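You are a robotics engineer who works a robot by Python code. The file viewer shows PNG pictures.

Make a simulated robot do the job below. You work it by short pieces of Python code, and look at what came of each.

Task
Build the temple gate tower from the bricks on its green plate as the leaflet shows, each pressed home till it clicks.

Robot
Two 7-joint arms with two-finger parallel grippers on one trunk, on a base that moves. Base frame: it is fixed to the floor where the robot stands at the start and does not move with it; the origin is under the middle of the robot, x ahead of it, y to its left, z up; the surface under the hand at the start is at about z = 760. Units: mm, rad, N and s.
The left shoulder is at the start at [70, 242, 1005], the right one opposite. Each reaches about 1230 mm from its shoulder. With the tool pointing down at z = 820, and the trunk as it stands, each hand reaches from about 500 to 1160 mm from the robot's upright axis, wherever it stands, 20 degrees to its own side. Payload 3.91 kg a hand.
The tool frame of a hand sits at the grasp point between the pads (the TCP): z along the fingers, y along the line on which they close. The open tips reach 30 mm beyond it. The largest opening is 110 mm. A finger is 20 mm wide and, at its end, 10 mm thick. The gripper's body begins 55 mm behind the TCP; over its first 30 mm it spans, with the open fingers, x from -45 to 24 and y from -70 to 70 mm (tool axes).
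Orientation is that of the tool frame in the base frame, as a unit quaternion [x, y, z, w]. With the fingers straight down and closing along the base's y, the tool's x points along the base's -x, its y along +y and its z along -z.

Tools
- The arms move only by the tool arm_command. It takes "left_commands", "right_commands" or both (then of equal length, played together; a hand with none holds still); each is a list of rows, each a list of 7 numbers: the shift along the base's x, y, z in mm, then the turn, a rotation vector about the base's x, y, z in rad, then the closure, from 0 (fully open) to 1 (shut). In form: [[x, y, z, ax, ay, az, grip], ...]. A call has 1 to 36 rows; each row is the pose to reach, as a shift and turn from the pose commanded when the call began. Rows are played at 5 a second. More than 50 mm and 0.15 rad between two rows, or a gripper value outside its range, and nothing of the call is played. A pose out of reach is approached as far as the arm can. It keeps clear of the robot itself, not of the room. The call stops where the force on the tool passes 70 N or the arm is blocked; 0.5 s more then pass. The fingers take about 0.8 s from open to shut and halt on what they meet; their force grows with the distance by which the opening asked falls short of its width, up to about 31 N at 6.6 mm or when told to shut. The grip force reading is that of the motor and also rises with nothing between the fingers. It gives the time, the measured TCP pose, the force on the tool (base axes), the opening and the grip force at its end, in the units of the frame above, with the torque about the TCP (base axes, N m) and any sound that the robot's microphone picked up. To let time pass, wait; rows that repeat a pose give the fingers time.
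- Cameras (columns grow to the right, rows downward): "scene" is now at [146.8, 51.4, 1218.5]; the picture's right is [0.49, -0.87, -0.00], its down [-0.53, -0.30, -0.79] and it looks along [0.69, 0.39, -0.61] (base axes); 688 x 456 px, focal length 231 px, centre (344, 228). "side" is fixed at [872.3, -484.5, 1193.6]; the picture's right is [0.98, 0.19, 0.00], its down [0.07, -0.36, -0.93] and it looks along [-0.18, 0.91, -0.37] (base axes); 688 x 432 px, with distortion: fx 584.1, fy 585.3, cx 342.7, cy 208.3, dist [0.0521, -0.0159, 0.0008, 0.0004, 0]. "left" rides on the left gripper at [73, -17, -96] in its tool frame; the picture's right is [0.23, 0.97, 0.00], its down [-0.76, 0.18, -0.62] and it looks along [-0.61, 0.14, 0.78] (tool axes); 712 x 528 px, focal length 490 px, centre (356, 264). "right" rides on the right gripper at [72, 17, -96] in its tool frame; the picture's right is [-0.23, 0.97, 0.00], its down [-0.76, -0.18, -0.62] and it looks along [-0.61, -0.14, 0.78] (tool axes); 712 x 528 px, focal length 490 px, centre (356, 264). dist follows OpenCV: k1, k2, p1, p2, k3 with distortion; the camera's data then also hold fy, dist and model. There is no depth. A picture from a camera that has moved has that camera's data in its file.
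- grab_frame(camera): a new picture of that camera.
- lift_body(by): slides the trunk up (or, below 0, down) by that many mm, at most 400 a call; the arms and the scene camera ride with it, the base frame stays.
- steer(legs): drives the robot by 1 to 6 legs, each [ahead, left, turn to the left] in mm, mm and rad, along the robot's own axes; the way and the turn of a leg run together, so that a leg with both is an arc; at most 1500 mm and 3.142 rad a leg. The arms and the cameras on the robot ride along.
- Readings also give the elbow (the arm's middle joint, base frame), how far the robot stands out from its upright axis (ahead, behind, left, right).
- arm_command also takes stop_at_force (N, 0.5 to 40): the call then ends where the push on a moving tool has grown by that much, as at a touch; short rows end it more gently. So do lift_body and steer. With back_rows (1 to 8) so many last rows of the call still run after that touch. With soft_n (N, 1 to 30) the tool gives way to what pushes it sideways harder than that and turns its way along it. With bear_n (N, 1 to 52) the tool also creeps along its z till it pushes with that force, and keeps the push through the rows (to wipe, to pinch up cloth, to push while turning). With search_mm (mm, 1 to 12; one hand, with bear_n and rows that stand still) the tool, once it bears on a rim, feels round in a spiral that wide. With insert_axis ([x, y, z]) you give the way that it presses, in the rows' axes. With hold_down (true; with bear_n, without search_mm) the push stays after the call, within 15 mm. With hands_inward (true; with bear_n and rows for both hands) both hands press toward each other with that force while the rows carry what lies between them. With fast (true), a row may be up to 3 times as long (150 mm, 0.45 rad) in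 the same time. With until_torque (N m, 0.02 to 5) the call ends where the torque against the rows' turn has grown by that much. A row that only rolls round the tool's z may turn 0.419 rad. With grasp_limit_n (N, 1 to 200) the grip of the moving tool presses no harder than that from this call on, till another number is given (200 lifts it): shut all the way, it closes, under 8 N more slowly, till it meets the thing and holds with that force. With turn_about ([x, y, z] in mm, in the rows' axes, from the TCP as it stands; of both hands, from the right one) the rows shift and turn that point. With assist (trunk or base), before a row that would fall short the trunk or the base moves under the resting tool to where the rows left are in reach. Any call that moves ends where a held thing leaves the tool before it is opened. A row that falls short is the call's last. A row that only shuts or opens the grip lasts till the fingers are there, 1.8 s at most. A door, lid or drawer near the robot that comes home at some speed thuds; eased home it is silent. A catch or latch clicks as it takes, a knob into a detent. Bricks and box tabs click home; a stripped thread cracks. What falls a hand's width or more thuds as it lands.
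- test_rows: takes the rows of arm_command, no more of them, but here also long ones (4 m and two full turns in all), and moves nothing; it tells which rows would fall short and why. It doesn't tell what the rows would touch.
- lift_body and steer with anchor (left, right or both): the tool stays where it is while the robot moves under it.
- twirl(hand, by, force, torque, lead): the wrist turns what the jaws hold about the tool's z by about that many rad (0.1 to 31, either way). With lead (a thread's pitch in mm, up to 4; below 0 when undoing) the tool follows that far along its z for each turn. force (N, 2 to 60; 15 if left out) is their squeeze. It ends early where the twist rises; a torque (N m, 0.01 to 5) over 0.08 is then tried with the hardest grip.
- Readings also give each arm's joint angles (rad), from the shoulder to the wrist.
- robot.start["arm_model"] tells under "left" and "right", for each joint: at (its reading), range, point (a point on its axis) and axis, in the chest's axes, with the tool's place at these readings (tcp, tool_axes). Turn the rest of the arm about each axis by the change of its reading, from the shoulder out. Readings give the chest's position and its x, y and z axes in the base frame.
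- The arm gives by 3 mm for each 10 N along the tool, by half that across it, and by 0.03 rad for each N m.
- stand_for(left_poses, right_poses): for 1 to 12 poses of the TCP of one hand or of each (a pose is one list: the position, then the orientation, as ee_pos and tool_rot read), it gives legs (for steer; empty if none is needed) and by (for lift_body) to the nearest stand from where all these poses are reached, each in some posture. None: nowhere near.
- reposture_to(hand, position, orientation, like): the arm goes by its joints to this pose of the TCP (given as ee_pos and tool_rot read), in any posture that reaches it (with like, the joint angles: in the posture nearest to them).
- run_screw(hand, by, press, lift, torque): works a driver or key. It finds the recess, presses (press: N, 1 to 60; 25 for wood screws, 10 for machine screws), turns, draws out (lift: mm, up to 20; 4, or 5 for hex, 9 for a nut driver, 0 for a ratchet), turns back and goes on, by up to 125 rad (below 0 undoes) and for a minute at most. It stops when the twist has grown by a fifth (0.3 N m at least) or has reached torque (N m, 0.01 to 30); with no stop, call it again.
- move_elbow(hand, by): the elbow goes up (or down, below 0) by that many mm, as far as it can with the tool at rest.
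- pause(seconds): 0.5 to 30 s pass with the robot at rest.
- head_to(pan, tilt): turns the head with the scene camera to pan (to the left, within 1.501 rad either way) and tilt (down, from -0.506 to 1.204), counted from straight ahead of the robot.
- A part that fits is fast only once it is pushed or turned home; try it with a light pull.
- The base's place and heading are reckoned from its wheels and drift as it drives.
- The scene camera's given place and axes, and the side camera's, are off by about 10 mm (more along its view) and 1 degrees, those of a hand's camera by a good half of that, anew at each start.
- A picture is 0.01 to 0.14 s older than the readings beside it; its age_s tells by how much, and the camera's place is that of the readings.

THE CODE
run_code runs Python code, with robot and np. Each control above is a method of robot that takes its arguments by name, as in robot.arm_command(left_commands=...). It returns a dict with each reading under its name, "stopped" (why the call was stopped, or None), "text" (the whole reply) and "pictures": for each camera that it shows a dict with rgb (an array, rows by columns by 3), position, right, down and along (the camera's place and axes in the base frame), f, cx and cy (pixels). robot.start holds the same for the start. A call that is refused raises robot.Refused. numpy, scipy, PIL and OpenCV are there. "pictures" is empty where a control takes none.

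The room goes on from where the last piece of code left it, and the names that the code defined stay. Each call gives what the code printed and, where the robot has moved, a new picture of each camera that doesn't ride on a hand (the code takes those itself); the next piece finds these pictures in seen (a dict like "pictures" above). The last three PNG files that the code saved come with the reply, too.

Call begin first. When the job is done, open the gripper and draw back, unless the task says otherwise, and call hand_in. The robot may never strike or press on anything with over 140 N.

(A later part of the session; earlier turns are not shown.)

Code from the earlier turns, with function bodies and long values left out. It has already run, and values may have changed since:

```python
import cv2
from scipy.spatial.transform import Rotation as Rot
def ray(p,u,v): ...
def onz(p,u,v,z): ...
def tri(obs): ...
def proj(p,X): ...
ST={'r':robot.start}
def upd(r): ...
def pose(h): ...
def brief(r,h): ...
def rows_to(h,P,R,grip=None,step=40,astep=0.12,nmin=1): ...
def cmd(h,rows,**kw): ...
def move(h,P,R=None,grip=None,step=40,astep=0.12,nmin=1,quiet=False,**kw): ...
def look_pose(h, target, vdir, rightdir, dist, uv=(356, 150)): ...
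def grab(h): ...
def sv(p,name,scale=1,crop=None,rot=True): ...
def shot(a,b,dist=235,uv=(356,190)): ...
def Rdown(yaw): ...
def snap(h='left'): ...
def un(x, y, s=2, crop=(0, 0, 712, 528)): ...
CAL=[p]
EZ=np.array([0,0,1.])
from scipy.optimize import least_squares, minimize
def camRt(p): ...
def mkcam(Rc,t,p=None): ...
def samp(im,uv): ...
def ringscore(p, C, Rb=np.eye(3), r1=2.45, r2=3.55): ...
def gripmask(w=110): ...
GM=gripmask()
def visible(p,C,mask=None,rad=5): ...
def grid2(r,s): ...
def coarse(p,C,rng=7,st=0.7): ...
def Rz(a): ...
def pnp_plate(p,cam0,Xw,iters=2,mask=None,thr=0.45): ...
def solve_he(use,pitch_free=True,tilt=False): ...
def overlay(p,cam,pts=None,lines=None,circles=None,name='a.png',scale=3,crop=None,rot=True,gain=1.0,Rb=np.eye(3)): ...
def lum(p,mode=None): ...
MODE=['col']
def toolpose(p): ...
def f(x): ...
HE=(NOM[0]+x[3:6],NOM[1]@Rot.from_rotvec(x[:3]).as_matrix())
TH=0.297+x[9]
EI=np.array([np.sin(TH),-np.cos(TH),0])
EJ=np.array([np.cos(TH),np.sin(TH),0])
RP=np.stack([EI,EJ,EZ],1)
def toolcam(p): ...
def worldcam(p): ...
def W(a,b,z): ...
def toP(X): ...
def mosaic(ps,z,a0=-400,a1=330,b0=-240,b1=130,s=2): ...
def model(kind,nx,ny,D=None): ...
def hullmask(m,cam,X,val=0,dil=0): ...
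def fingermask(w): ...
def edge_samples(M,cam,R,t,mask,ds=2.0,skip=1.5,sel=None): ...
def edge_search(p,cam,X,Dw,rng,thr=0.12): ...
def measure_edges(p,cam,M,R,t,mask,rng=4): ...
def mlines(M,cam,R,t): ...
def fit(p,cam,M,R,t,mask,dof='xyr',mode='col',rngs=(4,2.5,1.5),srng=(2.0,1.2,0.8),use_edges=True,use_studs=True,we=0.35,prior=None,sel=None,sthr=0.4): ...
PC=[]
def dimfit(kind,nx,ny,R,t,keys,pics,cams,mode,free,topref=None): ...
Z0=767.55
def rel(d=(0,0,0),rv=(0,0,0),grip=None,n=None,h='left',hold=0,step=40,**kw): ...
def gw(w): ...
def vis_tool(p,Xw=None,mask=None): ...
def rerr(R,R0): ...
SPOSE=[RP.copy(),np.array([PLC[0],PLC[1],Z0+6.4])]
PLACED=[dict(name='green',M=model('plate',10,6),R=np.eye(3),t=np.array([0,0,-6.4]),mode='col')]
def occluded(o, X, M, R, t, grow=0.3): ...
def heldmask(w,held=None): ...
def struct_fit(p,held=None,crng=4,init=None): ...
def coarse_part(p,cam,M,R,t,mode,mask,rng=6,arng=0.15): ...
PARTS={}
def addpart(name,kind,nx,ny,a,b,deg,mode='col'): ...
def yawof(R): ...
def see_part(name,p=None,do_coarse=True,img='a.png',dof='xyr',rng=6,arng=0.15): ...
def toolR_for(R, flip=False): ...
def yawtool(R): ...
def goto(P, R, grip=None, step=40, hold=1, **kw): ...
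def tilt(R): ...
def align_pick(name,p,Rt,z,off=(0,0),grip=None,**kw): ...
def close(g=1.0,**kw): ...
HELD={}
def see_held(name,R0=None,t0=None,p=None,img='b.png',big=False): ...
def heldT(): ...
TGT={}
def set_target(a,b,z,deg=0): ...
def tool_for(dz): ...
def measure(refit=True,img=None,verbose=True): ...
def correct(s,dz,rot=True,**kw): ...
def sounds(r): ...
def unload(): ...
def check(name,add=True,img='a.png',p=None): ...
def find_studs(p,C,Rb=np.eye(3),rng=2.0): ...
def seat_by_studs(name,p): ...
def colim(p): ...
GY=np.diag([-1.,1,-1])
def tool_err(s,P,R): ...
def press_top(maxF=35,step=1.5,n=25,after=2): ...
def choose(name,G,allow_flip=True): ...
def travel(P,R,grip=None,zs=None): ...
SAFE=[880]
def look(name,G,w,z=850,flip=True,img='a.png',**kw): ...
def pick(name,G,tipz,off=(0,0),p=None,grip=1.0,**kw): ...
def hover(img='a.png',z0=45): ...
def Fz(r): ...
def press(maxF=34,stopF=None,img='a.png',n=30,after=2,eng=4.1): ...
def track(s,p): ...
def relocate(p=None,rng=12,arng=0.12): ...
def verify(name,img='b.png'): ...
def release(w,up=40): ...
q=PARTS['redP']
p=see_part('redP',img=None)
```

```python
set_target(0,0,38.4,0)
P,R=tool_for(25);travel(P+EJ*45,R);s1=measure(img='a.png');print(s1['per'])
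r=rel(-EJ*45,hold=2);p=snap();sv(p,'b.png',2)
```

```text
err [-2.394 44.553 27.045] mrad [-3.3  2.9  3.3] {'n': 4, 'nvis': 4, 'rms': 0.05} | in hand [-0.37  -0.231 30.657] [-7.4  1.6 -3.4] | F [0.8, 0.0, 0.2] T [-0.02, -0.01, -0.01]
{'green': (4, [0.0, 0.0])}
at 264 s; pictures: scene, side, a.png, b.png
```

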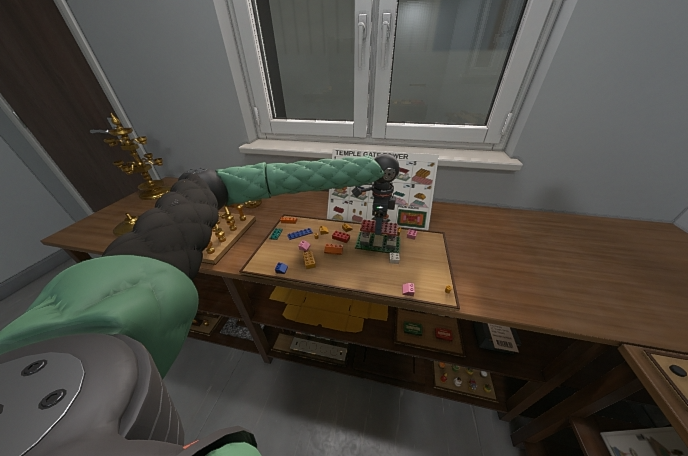

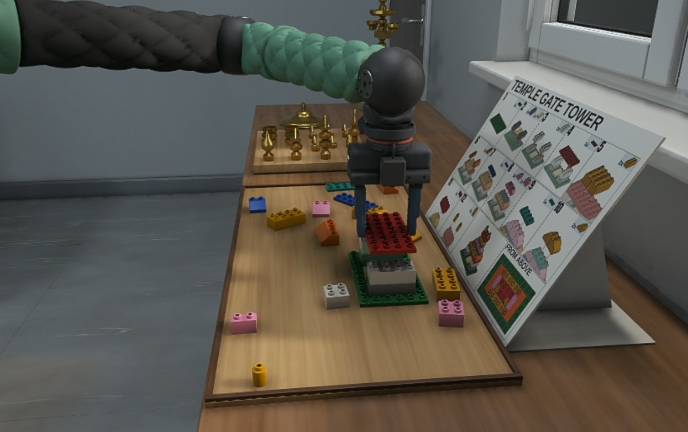

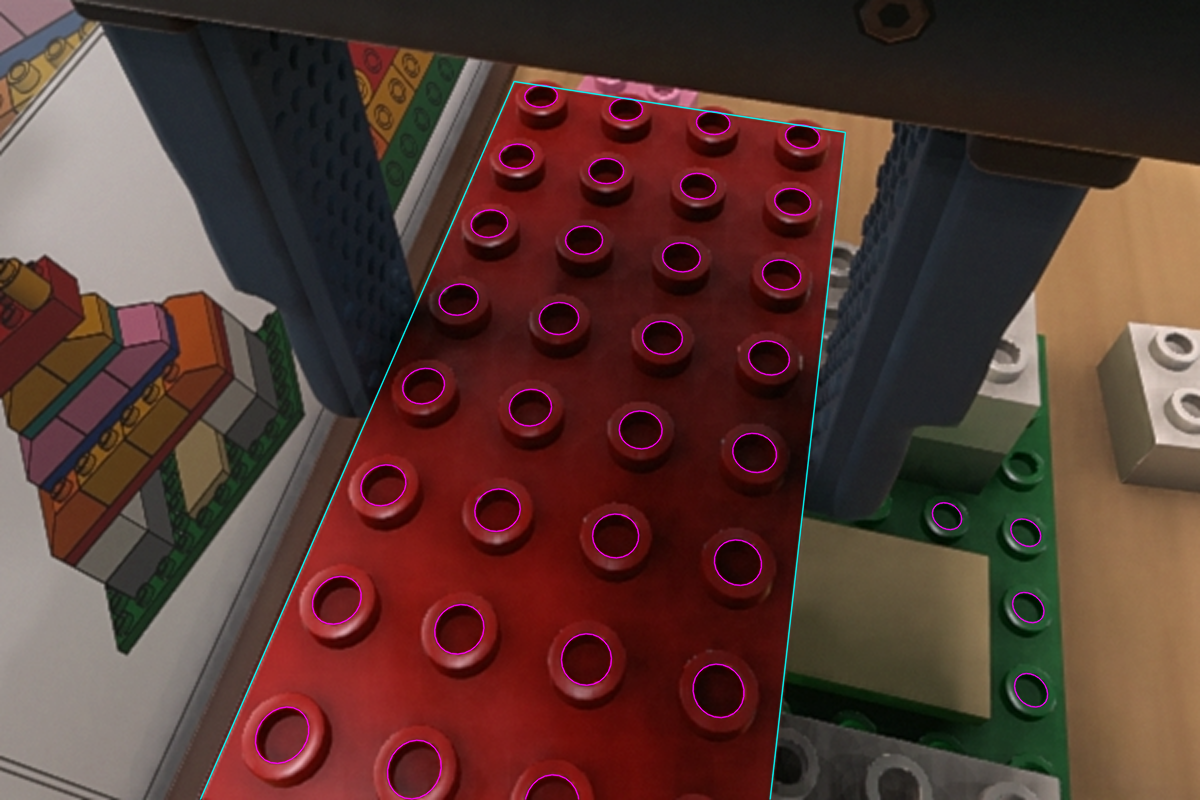

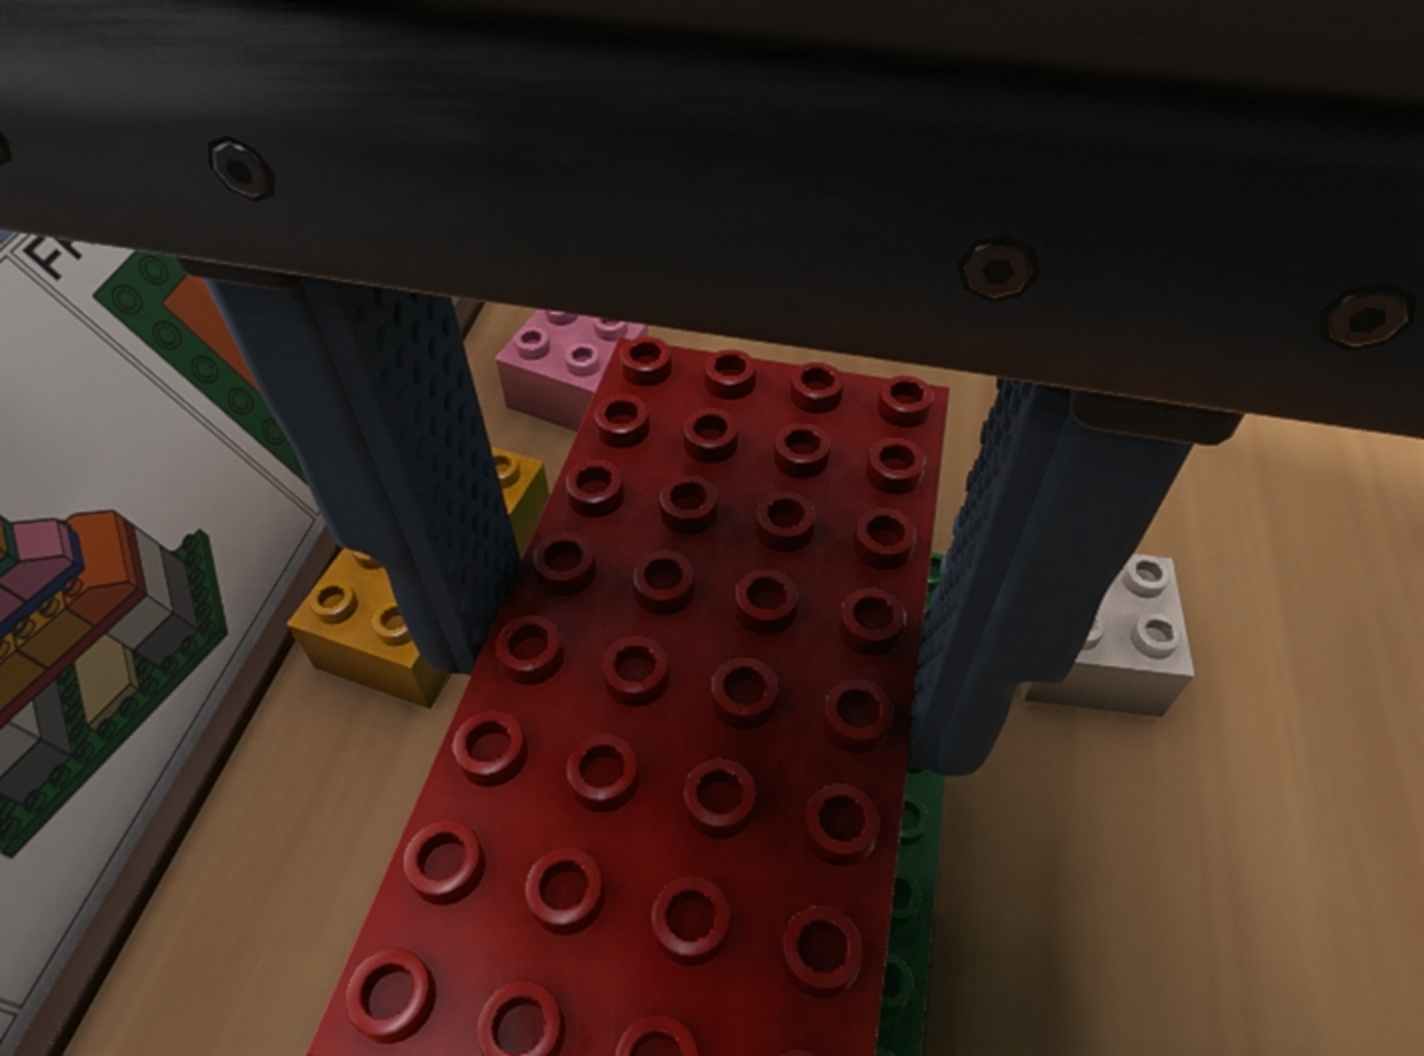

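```python
addpart('yelA','brick',2,4,46.4,80.1,90-8.1);addpart('pink22','brick',2,2,121,69,-12);addpart('white22','brick',2,2,60,-78,1,'gray')
for n in('yelA','pink22','white22'):
    q=PARTS[n];res=[]
    for p,c in zip(CAL,PC):
        if visible(c,q['M']['studs']@q['R'].T+q['t']).sum()<4: continue
        sc,R,t=coarse_part(p,c,q['M'],q['R'],q['t'],q['mode'],GM,5,0.09)
        R,t,info=fit(p,c,q['M'],R,t,GM,'xyr',q['mode'],use_edges=False)
        if info['ns']>=4 and info['rs']<0.4: res.append([*toP(t)[:2],yawof(R)])
    res=np.array(res);m=np.median(res,0);print(n,len(res),m,res.std(0));q['t']=W(m[0],m[1],Z0);q['R']=RP@Rz(np.radians(m[2]))
VW=[]
P,R=tool_for(45)
for a,b in [(0,-75),(25,-75),(0,-95),(0,65),(25,65)]:
    goto(P+EI*a+EJ*b,R,hold=2);p=snap()
    s=struct_fit(p,heldT());s['p']=p;VW.append(s);print(s['info'],s['per'])
goto(P,R,hold=2)
overlay(VW[1]['p'],VW[1]['cam'],circles=VW[1]['X'],name='a.png',scale=1.5);overlay(VW[3]['p'],VW[3]['cam'],circles=VW[3]['X'],name='b.png',scale=1.5)
```

```text
yelA 14 [46.302 79.943 81.88 ] [0.081 0.078 0.07 ]
pink22 2 [121.284  66.506 -12.273] [0.059 0.042 0.263]
white22 4 [ 60.931 -78.256   4.4  ] [0.04  0.078 0.036]
{'n': 11, 'nvis': 11, 'rms': 0.08} {'green': (5, [0.01, 0.02]), 'whiteB': (6, [-0.02, -0.01])}
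{'n': 10, 'nvis': 10, 'rms': 0.12} {'green': (8, [0.01, 0.03]), 'whiteA': (2, [-0.04, -0.05])}
{'n': 12, 'nvis': 12, 'rms': 0.1} {'green': (6, [0.02, 0.04]), 'whiteA': (1, [-0.02, -0.13]), 'whiteB': (5, [-0.02, -0.01])}
{'n': 6, 'nvis': 6, 'rms': 0.06} {'green': (5, [-0.01, 0.0]), 'whiteA': (1, [0.04, 0.0])}
{'n': 7, 'nvis': 7, 'rms': 0.13} {'green': (4, [-0.05, 0.06]), 'whiteA': (3, [0.07, -0.06])}
at 271 s; pictures: scene, side, a.png, b.png
```

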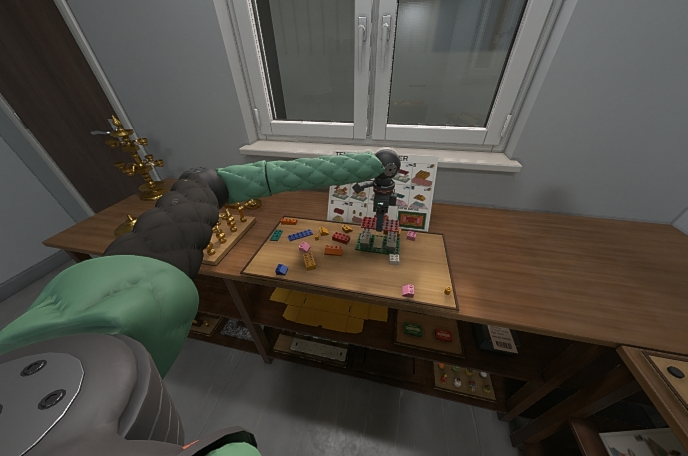

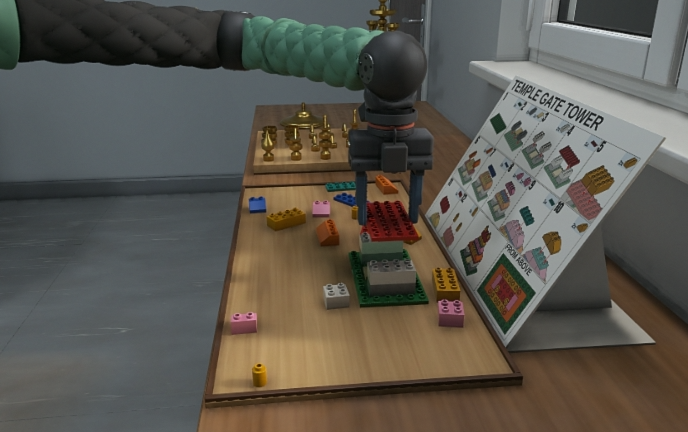

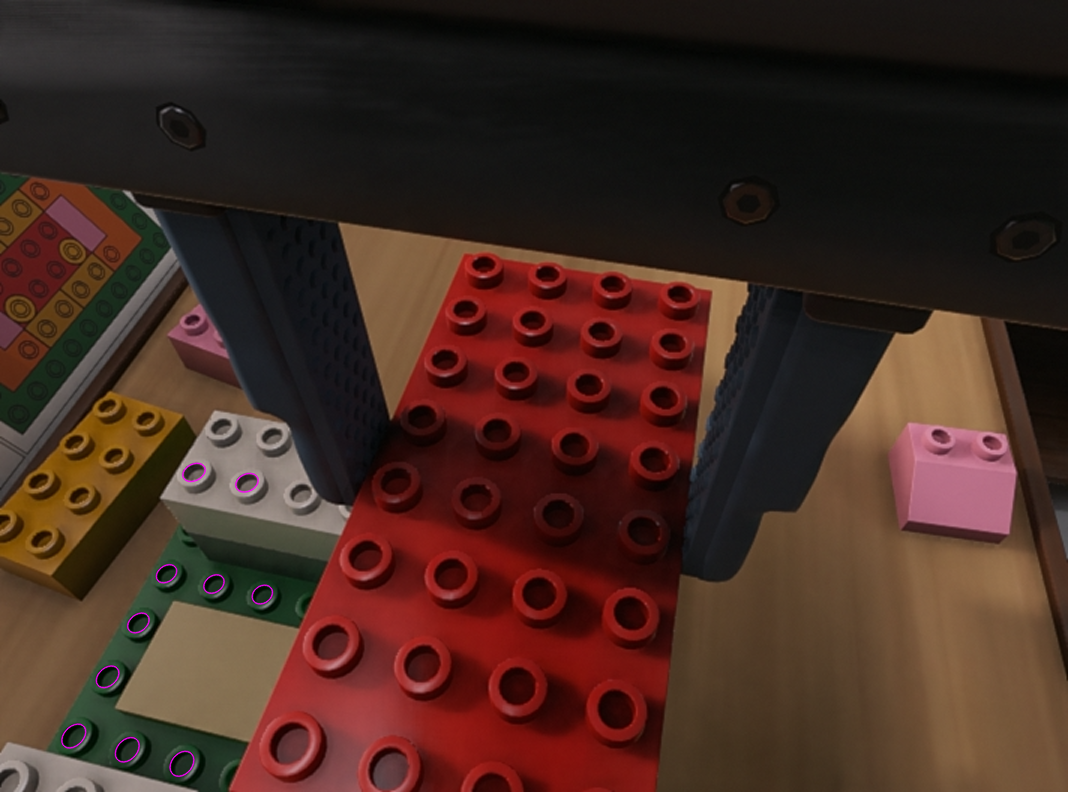

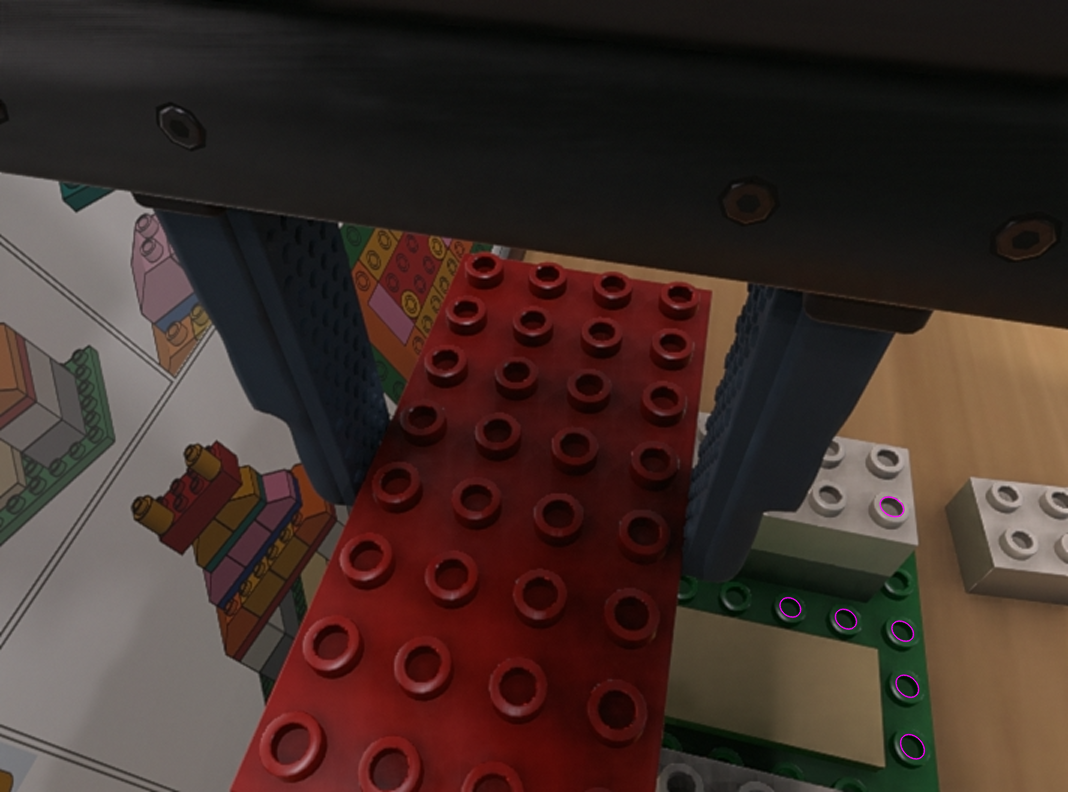

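```python
def fingermask(w):
    m=np.ones((528,712),np.uint8)
    cv2.fillPoly(m,[np.array([(0,305),(712,412),(712,528),(0,528)])],0)
    c=mkcam(HE[1],HE[0])
    for s in(1,-1):
        hullmask(m,c,[(x,s*(w/2+y),z) for x in(-10,10) for y in(0.5,10) for z in(30,-55)],0,1)
        hullmask(m,c,[(x,s*(w/2+y),z) for x in(-10,10) for y in(0.5,15) for z in(6,-55)],0,1)
        hullmask(m,c,[(x,s*(w/2+y),z) for x in(-12,12) for y in(0.5,18) for z in(-40,-55)],0,1)
    return m
def set_landmarks(names):
    PLACED[:]=[e for e in PLACED if not e.get('lm')]
    Rs,ts=SPOSE
    for n in names:
        q=PARTS[n];PLACED.append(dict(name=n,M=q['M'],R=Rs.T@q['R'],t=Rs.T@(q['t']-ts),mode=q['mode'],lm=True))
def solve_spose(views,names,held):
    for it in range(2):
        set_landmarks(names);ss=[struct_fit(p,held) for p in views]
        def f(x):
            out=[]
            for k,s in enumerate(ss):
                Rc,tc=camRt(s['cam']);y=x[3+6*k:9+6*k];X=s['X'].copy()
                lm=(np.abs(X[:,0])>80)|(np.abs(X[:,1])>48)
                X[lm]=X[lm]@Rz(x[2]).T+[x[0],x[1],0]
                out.append((proj(mkcam(Rot.from_rotvec(y[:3]).as_matrix()@Rc,tc+y[3:]),X)-s['uv']).ravel())
            return np.concatenate(out)
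        o=least_squares(f,np.zeros(3+6*len(ss)),loss='soft_l1',f_scale=0.3);x=o.x
        Rs=SPOSE[0]@Rz(-x[2]);SPOSE[1]=SPOSE[1]-Rs@np.array([x[0],x[1],0]);SPOSE[0]=Rs
        print(x[:3],np.sqrt(np.mean(o.fun**2)),[s['info']['n'] for s in ss],toP(SPOSE[1]),yawof(SPOSE[0]))
    set_landmarks(names)
solve_spose([s['p'] for s in VW],['yelA','pink22','white22'],heldT())
s=hover(z0=30);print(s['per'])
```

```text
[ 0.306  0.716 -0.001] 0.10110076065656723 [19, 18, 19, 10, 11] [ -1.286   1.315 773.95 ] -0.7413601306294426
[-0.002  0.001 -0.   ] 0.10100461614731601 [19, 18, 19, 10, 11] [ -1.284   1.315 773.95 ] -0.7405611749182206
err [ 1.245 -0.064 29.594] mrad [-6.4 -1.8  0. ] {'n': 4, 'nvis': 4, 'rms': 0.02} | in hand [-0.46  -0.303 30.79 ] [-0.7  0.6 -2.6] | F [-0.5, -0.2, -0.5] T [0.02, -0.03, 0.02]
err [ 0.05  -0.17  14.731] mrad [-1.4  2.5 -0.3] {'n': 3, 'nvis': 3, 'rms': 0.01} | in hand [-0.442 -0.321 30.754] [-0.7  1.  -2.8] | F [0.3, -0.5, -0.3] T [0.0, 0.01, -0.03]
err [0.216 0.128 7.774] mrad [-1.7  0.9  0.4] {'n': 3, 'nvis': 3, 'rms': 0.02} | in hand [-0.419 -0.341 30.712] [ 0.1  1.5 -2.8] | F [0.8, -0.4, -0.6] T [0.0, -0.01, 0.02]
err [-0.23   0.225  5.608] mrad [-1.4  2.4  0.5] {'n': 3, 'nvis': 3, 'rms': 0.02} | in hand [-0.432 -0.332 30.737] [-0.2  1.1 -2.8] | F [0.7, -0.2, -0.8] T [0.04, 0.03, 0.02]
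{'yelA': (1, [0.0, -0.0]), 'white22': (2, [-0.0, 0.0])}
at 275 s; pictures: scene, side, a.png
```

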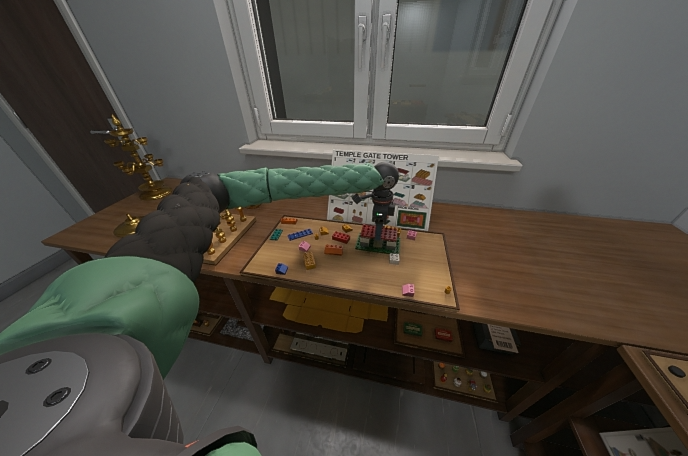

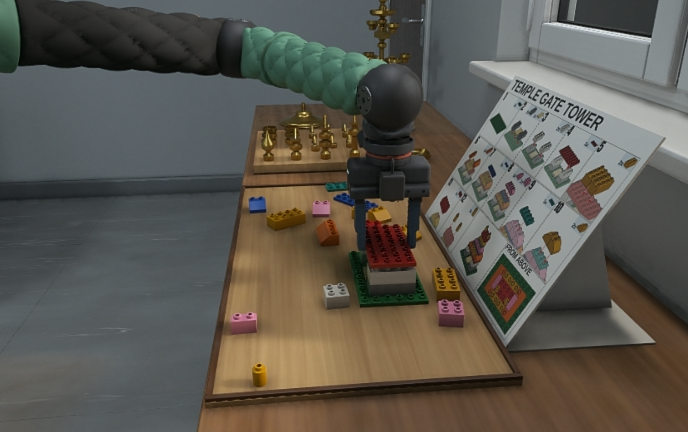

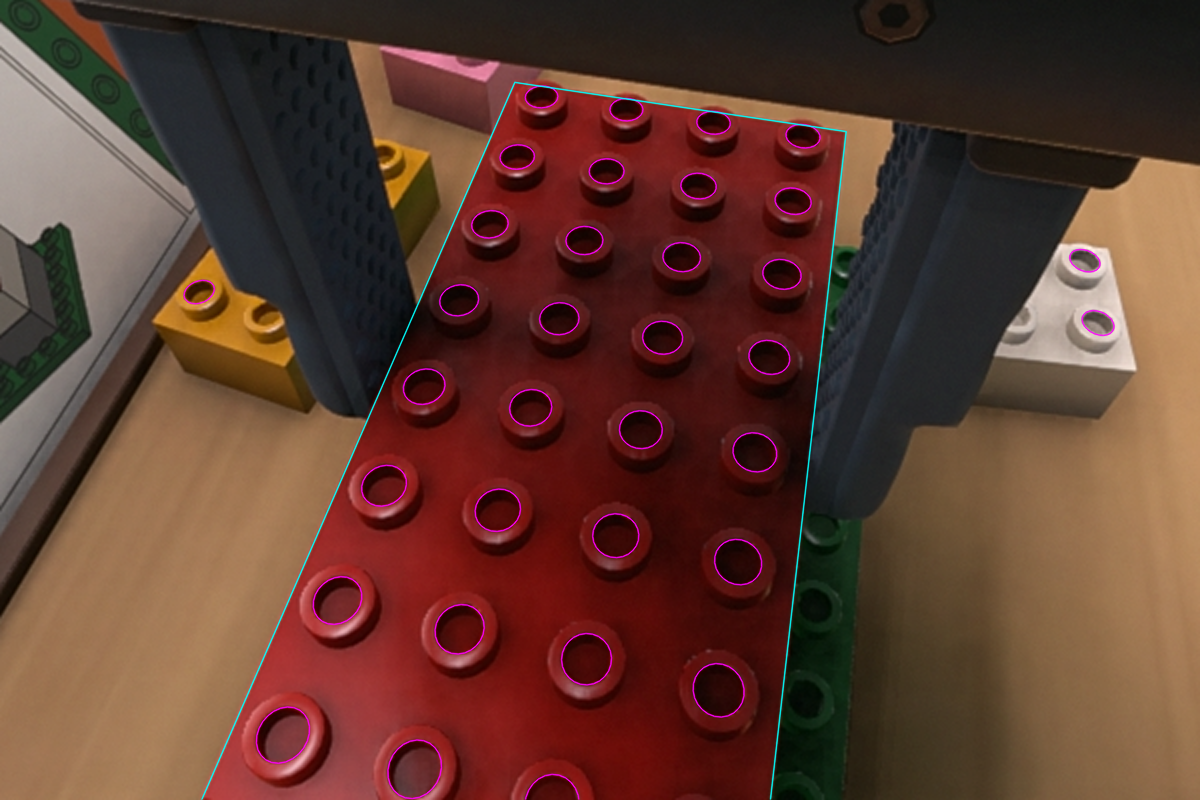

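```python
ok=press(maxF=46,n=34)
```

```text
0 [] e [-0.17 -0.25  4.28] [-2.  1. -1.] F [0.33, -0.23, -0.18] hand z 30.7 3
1 [] e [-0.11 -0.28  4.36] [-2.  2. -0.] F [-0.13, -0.04, -0.02] hand z 30.7 3
2 [] e [ 0.01 -0.68  3.56] [-1.  2.  0.] F [0.02, 0.27, 1.02] hand z 30.7 3
3 [] e [ 0.07 -0.72  3.47] [-1.  1. -0.] F [-0.68, -0.33, 4.36] hand z 30.7 3
4 [] e [ 0.14 -0.69  3.46] [-2.  2.  1.] F [-1.68, -0.09, 5.91] hand z 30.7 3
5 [] e [ 0.18 -0.58  3.34] [-2.  1.  0.] F [-2.14, 0.16, 7.28] hand z 30.7 3
6 [] e [ 0.17 -0.45  3.21] [-2.  1. -0.] F [-2.54, 0.63, 11.56] hand z 30.7 3
7 [] e [ 0.21 -0.46  3.07] [ 0.  1. -0.] F [-1.45, 1.35, 16.22] hand z 30.7 3
8 [] e [ 0.18 -0.41  2.89] [-0. -1. -0.] F [-1.82, 1.86, 19.96] hand z 30.7 3
9 [] e [ 0.19 -0.32  2.81] [-2. -0. -1.] F [-5.07, 1.36, 24.55] hand z 30.7 3
10 [] e [ 0.24 -0.41  2.87] [-2.  1.  0.] F [-6.6, 1.25, 27.66] hand z 30.7 3
11 [] e [ 0.21 -0.38  2.84] [-1.  1.  0.] F [-4.81, -0.55, 31.05] hand z 30.4 3
12 [] e [ 0.15 -0.45  2.86] [-1.  0.  1.] F [-2.17, -0.36, 31.32] hand z 28.2 3
13 [] e [ 0.22 -0.49  2.89] [-1.  3.  1.] F [-1.88, -0.3, 31.87] hand z 26.9 3
14 [] e [ 0.23 -0.29  2.84] [-2.  2. -0.] F [-1.81, -0.32, 31.99] hand z 24.9 3
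15 [] e [ 0.21 -0.45  2.88] [-0.  3.  1.] F [-2.39, -0.35, 31.74] hand z 22.8 2
16 [] e [ 0.12 -0.07  2.51] [-8.  2. -0.] F [-4.14, -0.81, 29.2] hand z 19.9 2
17 [] e [ 0.08 -0.08  2.55] [-8.  2. -1.] F [-2.08, 0.29, 31.85] hand z 19.0 2
18 [] e [-0.17 -0.65  1.55] [-55.  33.  -3.] F [-2.3, 0.66, 29.88] hand z 16.5 2
19 [] e [ 0.1  -0.33  2.55] [-5.  3.  1.] F [-2.14, 0.17, 31.95] hand z 14.9 2
20 [] e [ 0.16 -0.05  2.52] [-8.  1. -1.] F [-2.67, 0.3, 32.05] hand z 13.2 2
21 [] e [ 0.08 -0.12  1.48] [13.  3. -1.] F [-2.07, 0.45, 28.81] hand z 10.7 2
22 [] e [ 0.11 -0.18  1.47] [14.  2. -0.] F [-2.43, 0.52, 33.05] hand z 10.6 2
23 [] e [ 0.05 -0.15  0.42] [ 4.  5. -1.] F [-2.89, 0.54, 33.81] hand z 10.1 2
24 [] e [ 0.11 -0.13  0.37] [ 2.  6. -0.] F [-2.95, 0.26, 37.7] hand z 10.1 2
25 ['heard: click'] e [ 0.04  0.03 -0.14] [-2. -1. -2.] F [-3.32, 1.06, 41.29] hand z 10.0 2
26 [] e [ 0.08 -0.02 -0.13] [-1. -1. -1.] F [-3.34, 2.25, 46.2] hand z 10.0 2
at 293 s; pictures: scene, side, a.png
```

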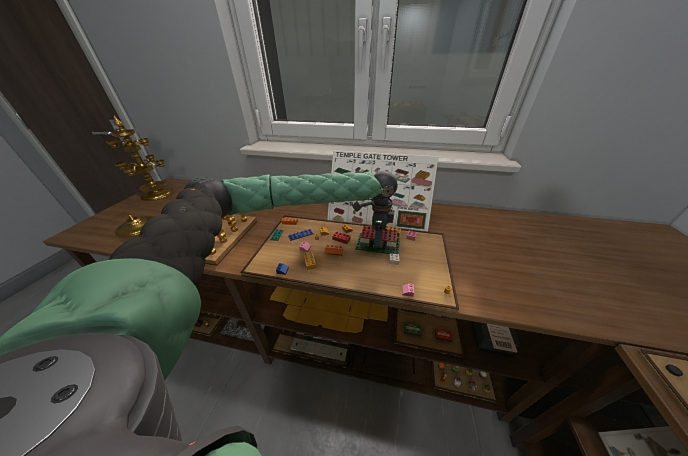

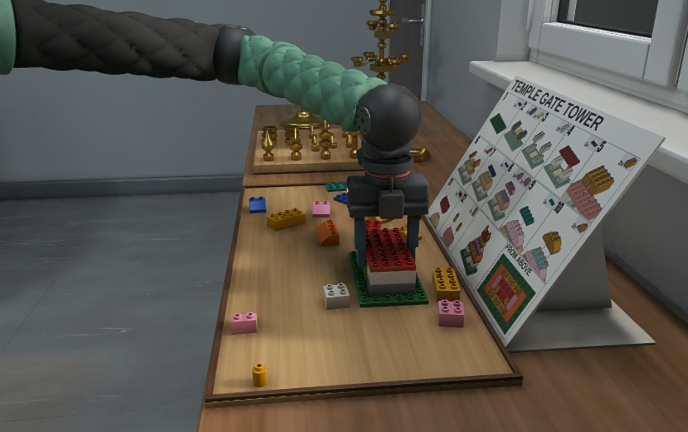

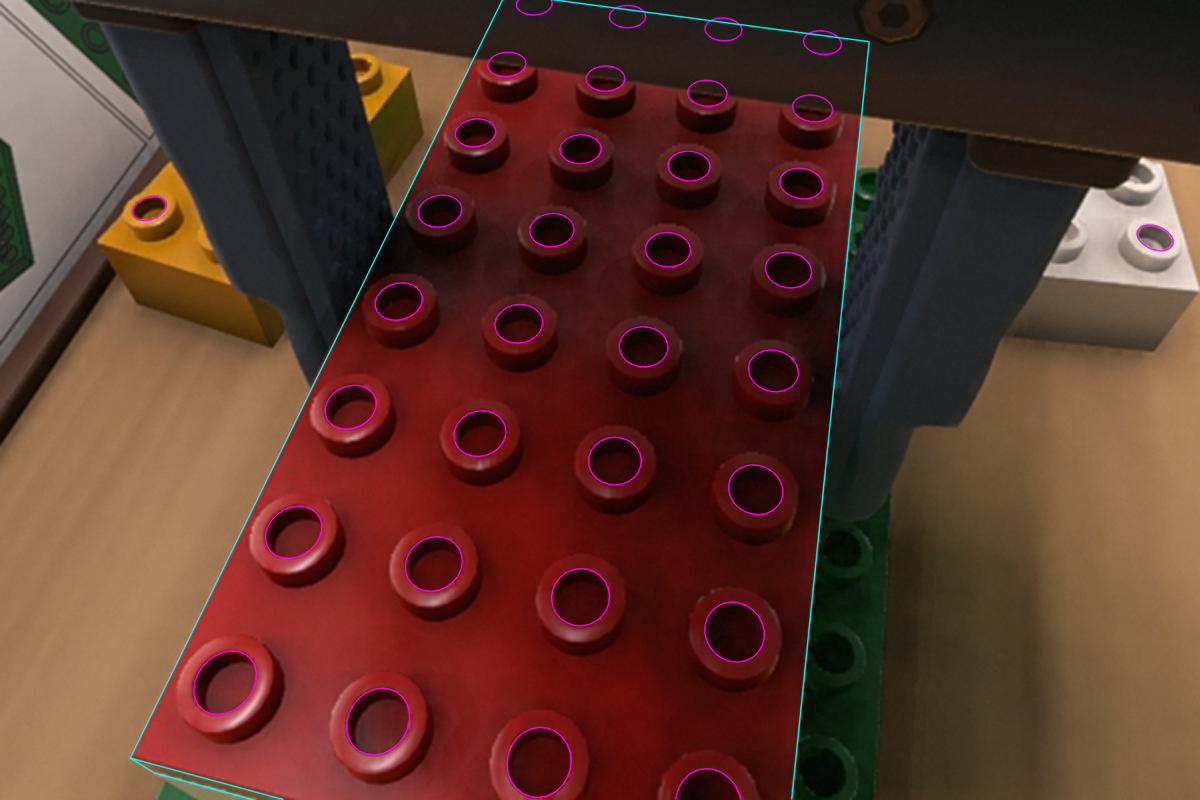

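```python
release(76,up=60)
set_landmarks([])
s=verify('redP')
for R_ in (Rdown(TH),):
    travel(W(0,-25,900),R_,gw(110));p=snap();s=seat_by_studs('redP',p);print(s['per'])
    # tilt of the red plate from its studs alone
    own=np.abs(s['X'][:,2]-(38.4+6.4+4.5))<0.1;Rc,tc=camRt(s['cam'])
    f=lambda x:(proj(mkcam(Rot.from_rotvec(x[:3]).as_matrix()@Rc,tc+x[3:6]),s['X']+own[:,None]*EZ*(x[6]+x[7]*s['X'][:,:1]/48+x[8]*s['X'][:,1:2]/24))-s['uv']).ravel()
    print(least_squares(f,np.zeros(9)).x[6:])
    overlay(p,s['cam'],circles=s['X'],lines=mlines(PARTS['redP']['M'],s['cam'],TGT['R'],TGT['t']),name='a.png',scale=2,crop=(60,0,660,400),gain=1.3)
```

```text
unloaded [1.1, -0.8, 2.8] []
released []
relocate 0.71 0.0 [-0.956  0.294  0.   ]
seat redP [-0.166 -0.046  0.35 ] [0.8 3.  0.4] {'ns': 28, 'ne': 122, 'rs': 0.16, 're': 0.29} {'n': 35, 'nvis': 35, 'rms': 0.11} {'green': (7, [0.03, 0.06]), 'redP': (28, [-0.01, -0.02])}
plate now at [ -1.77    1.262 773.741] yaw -0.81
redP height over seat by studs 0.3 +- 0.12 28 {'n': 35, 'nvis': 35, 'rms': 0.11}
redP height over seat by studs 0.59 +- 0.07 32 {'n': 44, 'nvis': 44, 'rms': 0.32}
{'green': (12, [-0.0, 0.36]), 'redP': (32, [-0.01, -0.06])}
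[ 0.524 -0.048  0.181]
at 303 s; pictures: scene, side, b.png, a.png
```

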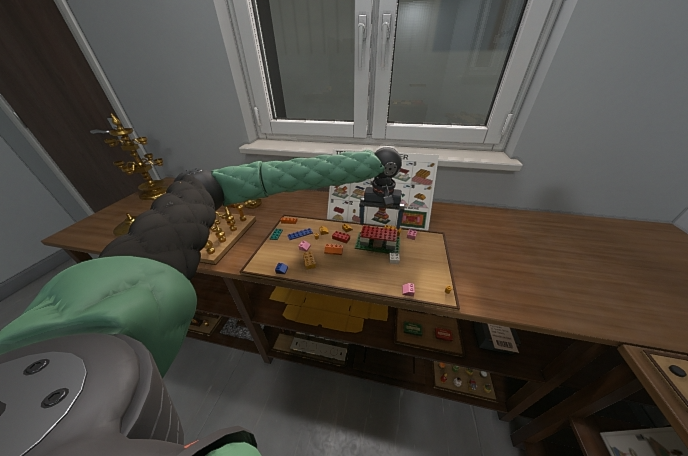

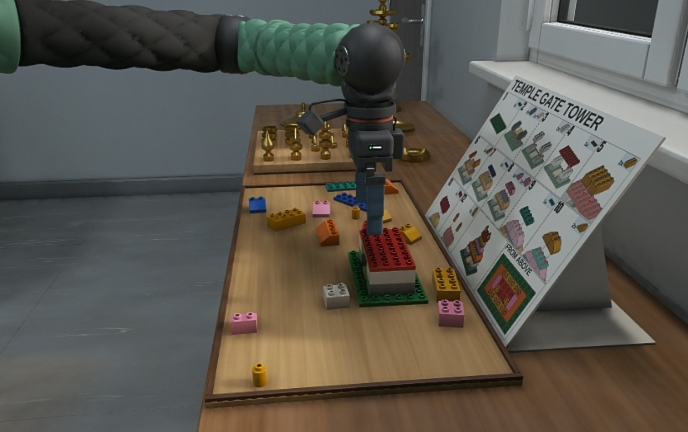

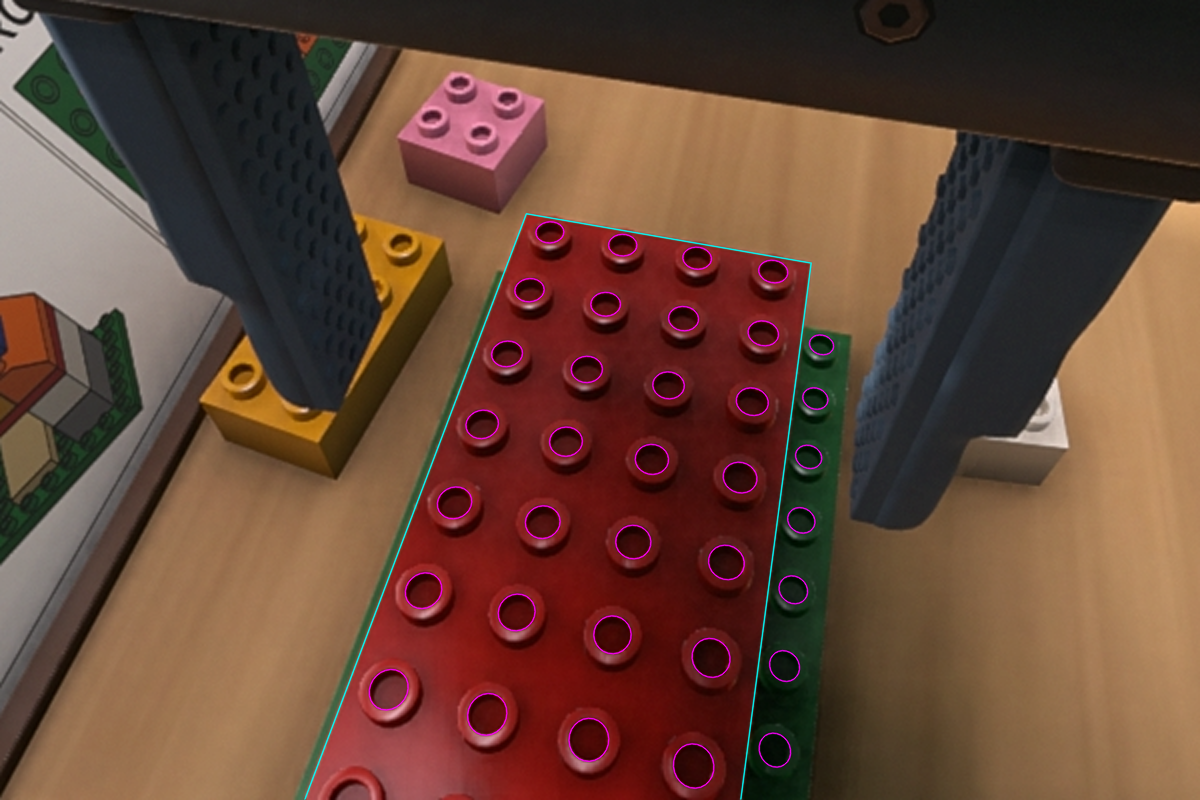

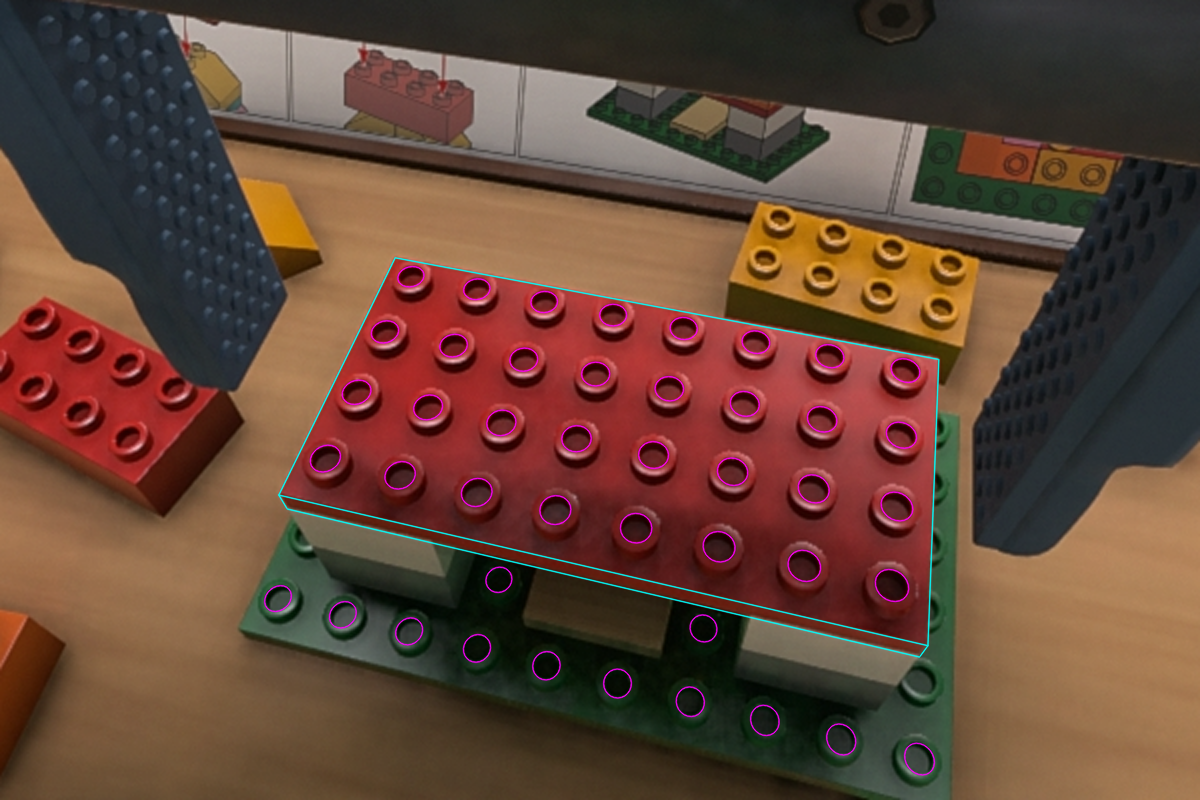

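```python
for e in PLACED:
    e['t'][2]={'grayA':0.15,'grayB':0.15,'tile':0.15,'whiteA':19.5,'whiteB':19.5,'redP':38.85}.get(e['name'],e['t'][2])
def press(maxF=34,stopF=None,img='a.png',n=30,after=2,eng=4.1):
    clicked=False;s=measure(verbose=False);h0=HELD['t'][2]
    for i in range(n):
        F=Fz(ST['r']);d=np.array([0,0,-1.0 if F<6 else -2.0])
        if F<1.5 and s['e'][2]>4.4: d[:2]=-0.6*s['e'][:2]
        r=rel(SPOSE[0]@d,hold=2);s=measure(verbose=False);F=Fz(r)
        print(i,sounds(r),'e',s['e'].round(2),(s['er']*1000).round(0),'F',r.get('left_mean force'),'hand z',HELD['t'][2].round(1),s['info']['n'])
        if any('click' in x for x in sounds(r)): clicked=True
        if clicked:
            after-=1
            if after<0 or F>27: break
        if F>7 and s['e'][2]>eng and not clicked: print('NOT ENGAGED');break
        if h0-HELD['t'][2]>1.2: print('SLIP');break
        if F>(stopF or maxF) or r['stopped']: break
    if img: measure(img=img,verbose=False)
    return clicked
SAFE[0]=905
p=look('yelA',GY,76,z=860,img=None)
if pick('yelA',GY,7.5,p=p):
    set_target(16,0,45.4,0)
    s=hover();print(s['per'])
```

```text
yelA yaw from RA 1.43
yelA at [ 47.514  80.55  767.55 ] yaw 81.7 score 0.83 {'ns': 8, 'ne': 128, 'rs': 0.32, 're': 0.26} in tool [ 0.354 -0.199 91.661]
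yelA at [ 47.692  80.567 767.092] yaw 81.84 score None {'ns': 8, 'ne': 126, 'rs': 0.3, 're': 0.26} in tool [-0.019  0.585 61.405]
grip 62.5 30.6 [-0.3, -0.3, 1.1] None
None 62.5 []
held yelA t [-0.694 -0.062 36.747] rot(mrad) [-9.5 -8.4 -4.2] {'ns': 7, 'ne': 102, 'rs': 0.37, 're': 0.16}
err [ 1.564 -1.031 45.579] mrad [-10.1 -11.3  -4.2] {'n': 12, 'nvis': 12, 'rms': 0.12} | in hand [-0.573 -0.248 36.646] [ -0.4 -12.5  -1.3] | F [0.0, -0.3, 0.0] T [-0.04, 0.02, -0.04]
err [ 0.215 -0.114 15.732] mrad [-1.9 -9.  -3.4] {'n': 10, 'nvis': 10, 'rms': 0.08} | in hand [-0.508 -0.341 36.456] [  2.5 -13.8  -0.5] | F [0.2, 0.7, 0.2] T [-0.01, 0.03, 0.03]
err [-0.646 -0.423  8.008] mrad [-3.6 -2.3 -4.4] {'n': 14, 'nvis': 14, 'rms': 0.15} | in hand [-0.519 -0.348 36.397] [  1.5 -16.5  -0. ] | F [-0.1, -0.9, 0.3] T [0.02, 0.02, 0.01]
err [-0.304  0.357  5.479] mrad [-5.1 -2.3  4. ] {'n': 14, 'nvis': 14, 'rms': 0.13} | in hand [-0.53  -0.333 36.385] [  1.1 -17.9   0.2] | F [-0.4, 0.5, -0.3] T [-0.01, 0.01, 0.01]
{'green': (2, [0.07, -0.09]), 'redP': (12, [-0.01, 0.02])}
at 318 s; pictures: scene, side, b.png, a.png
```

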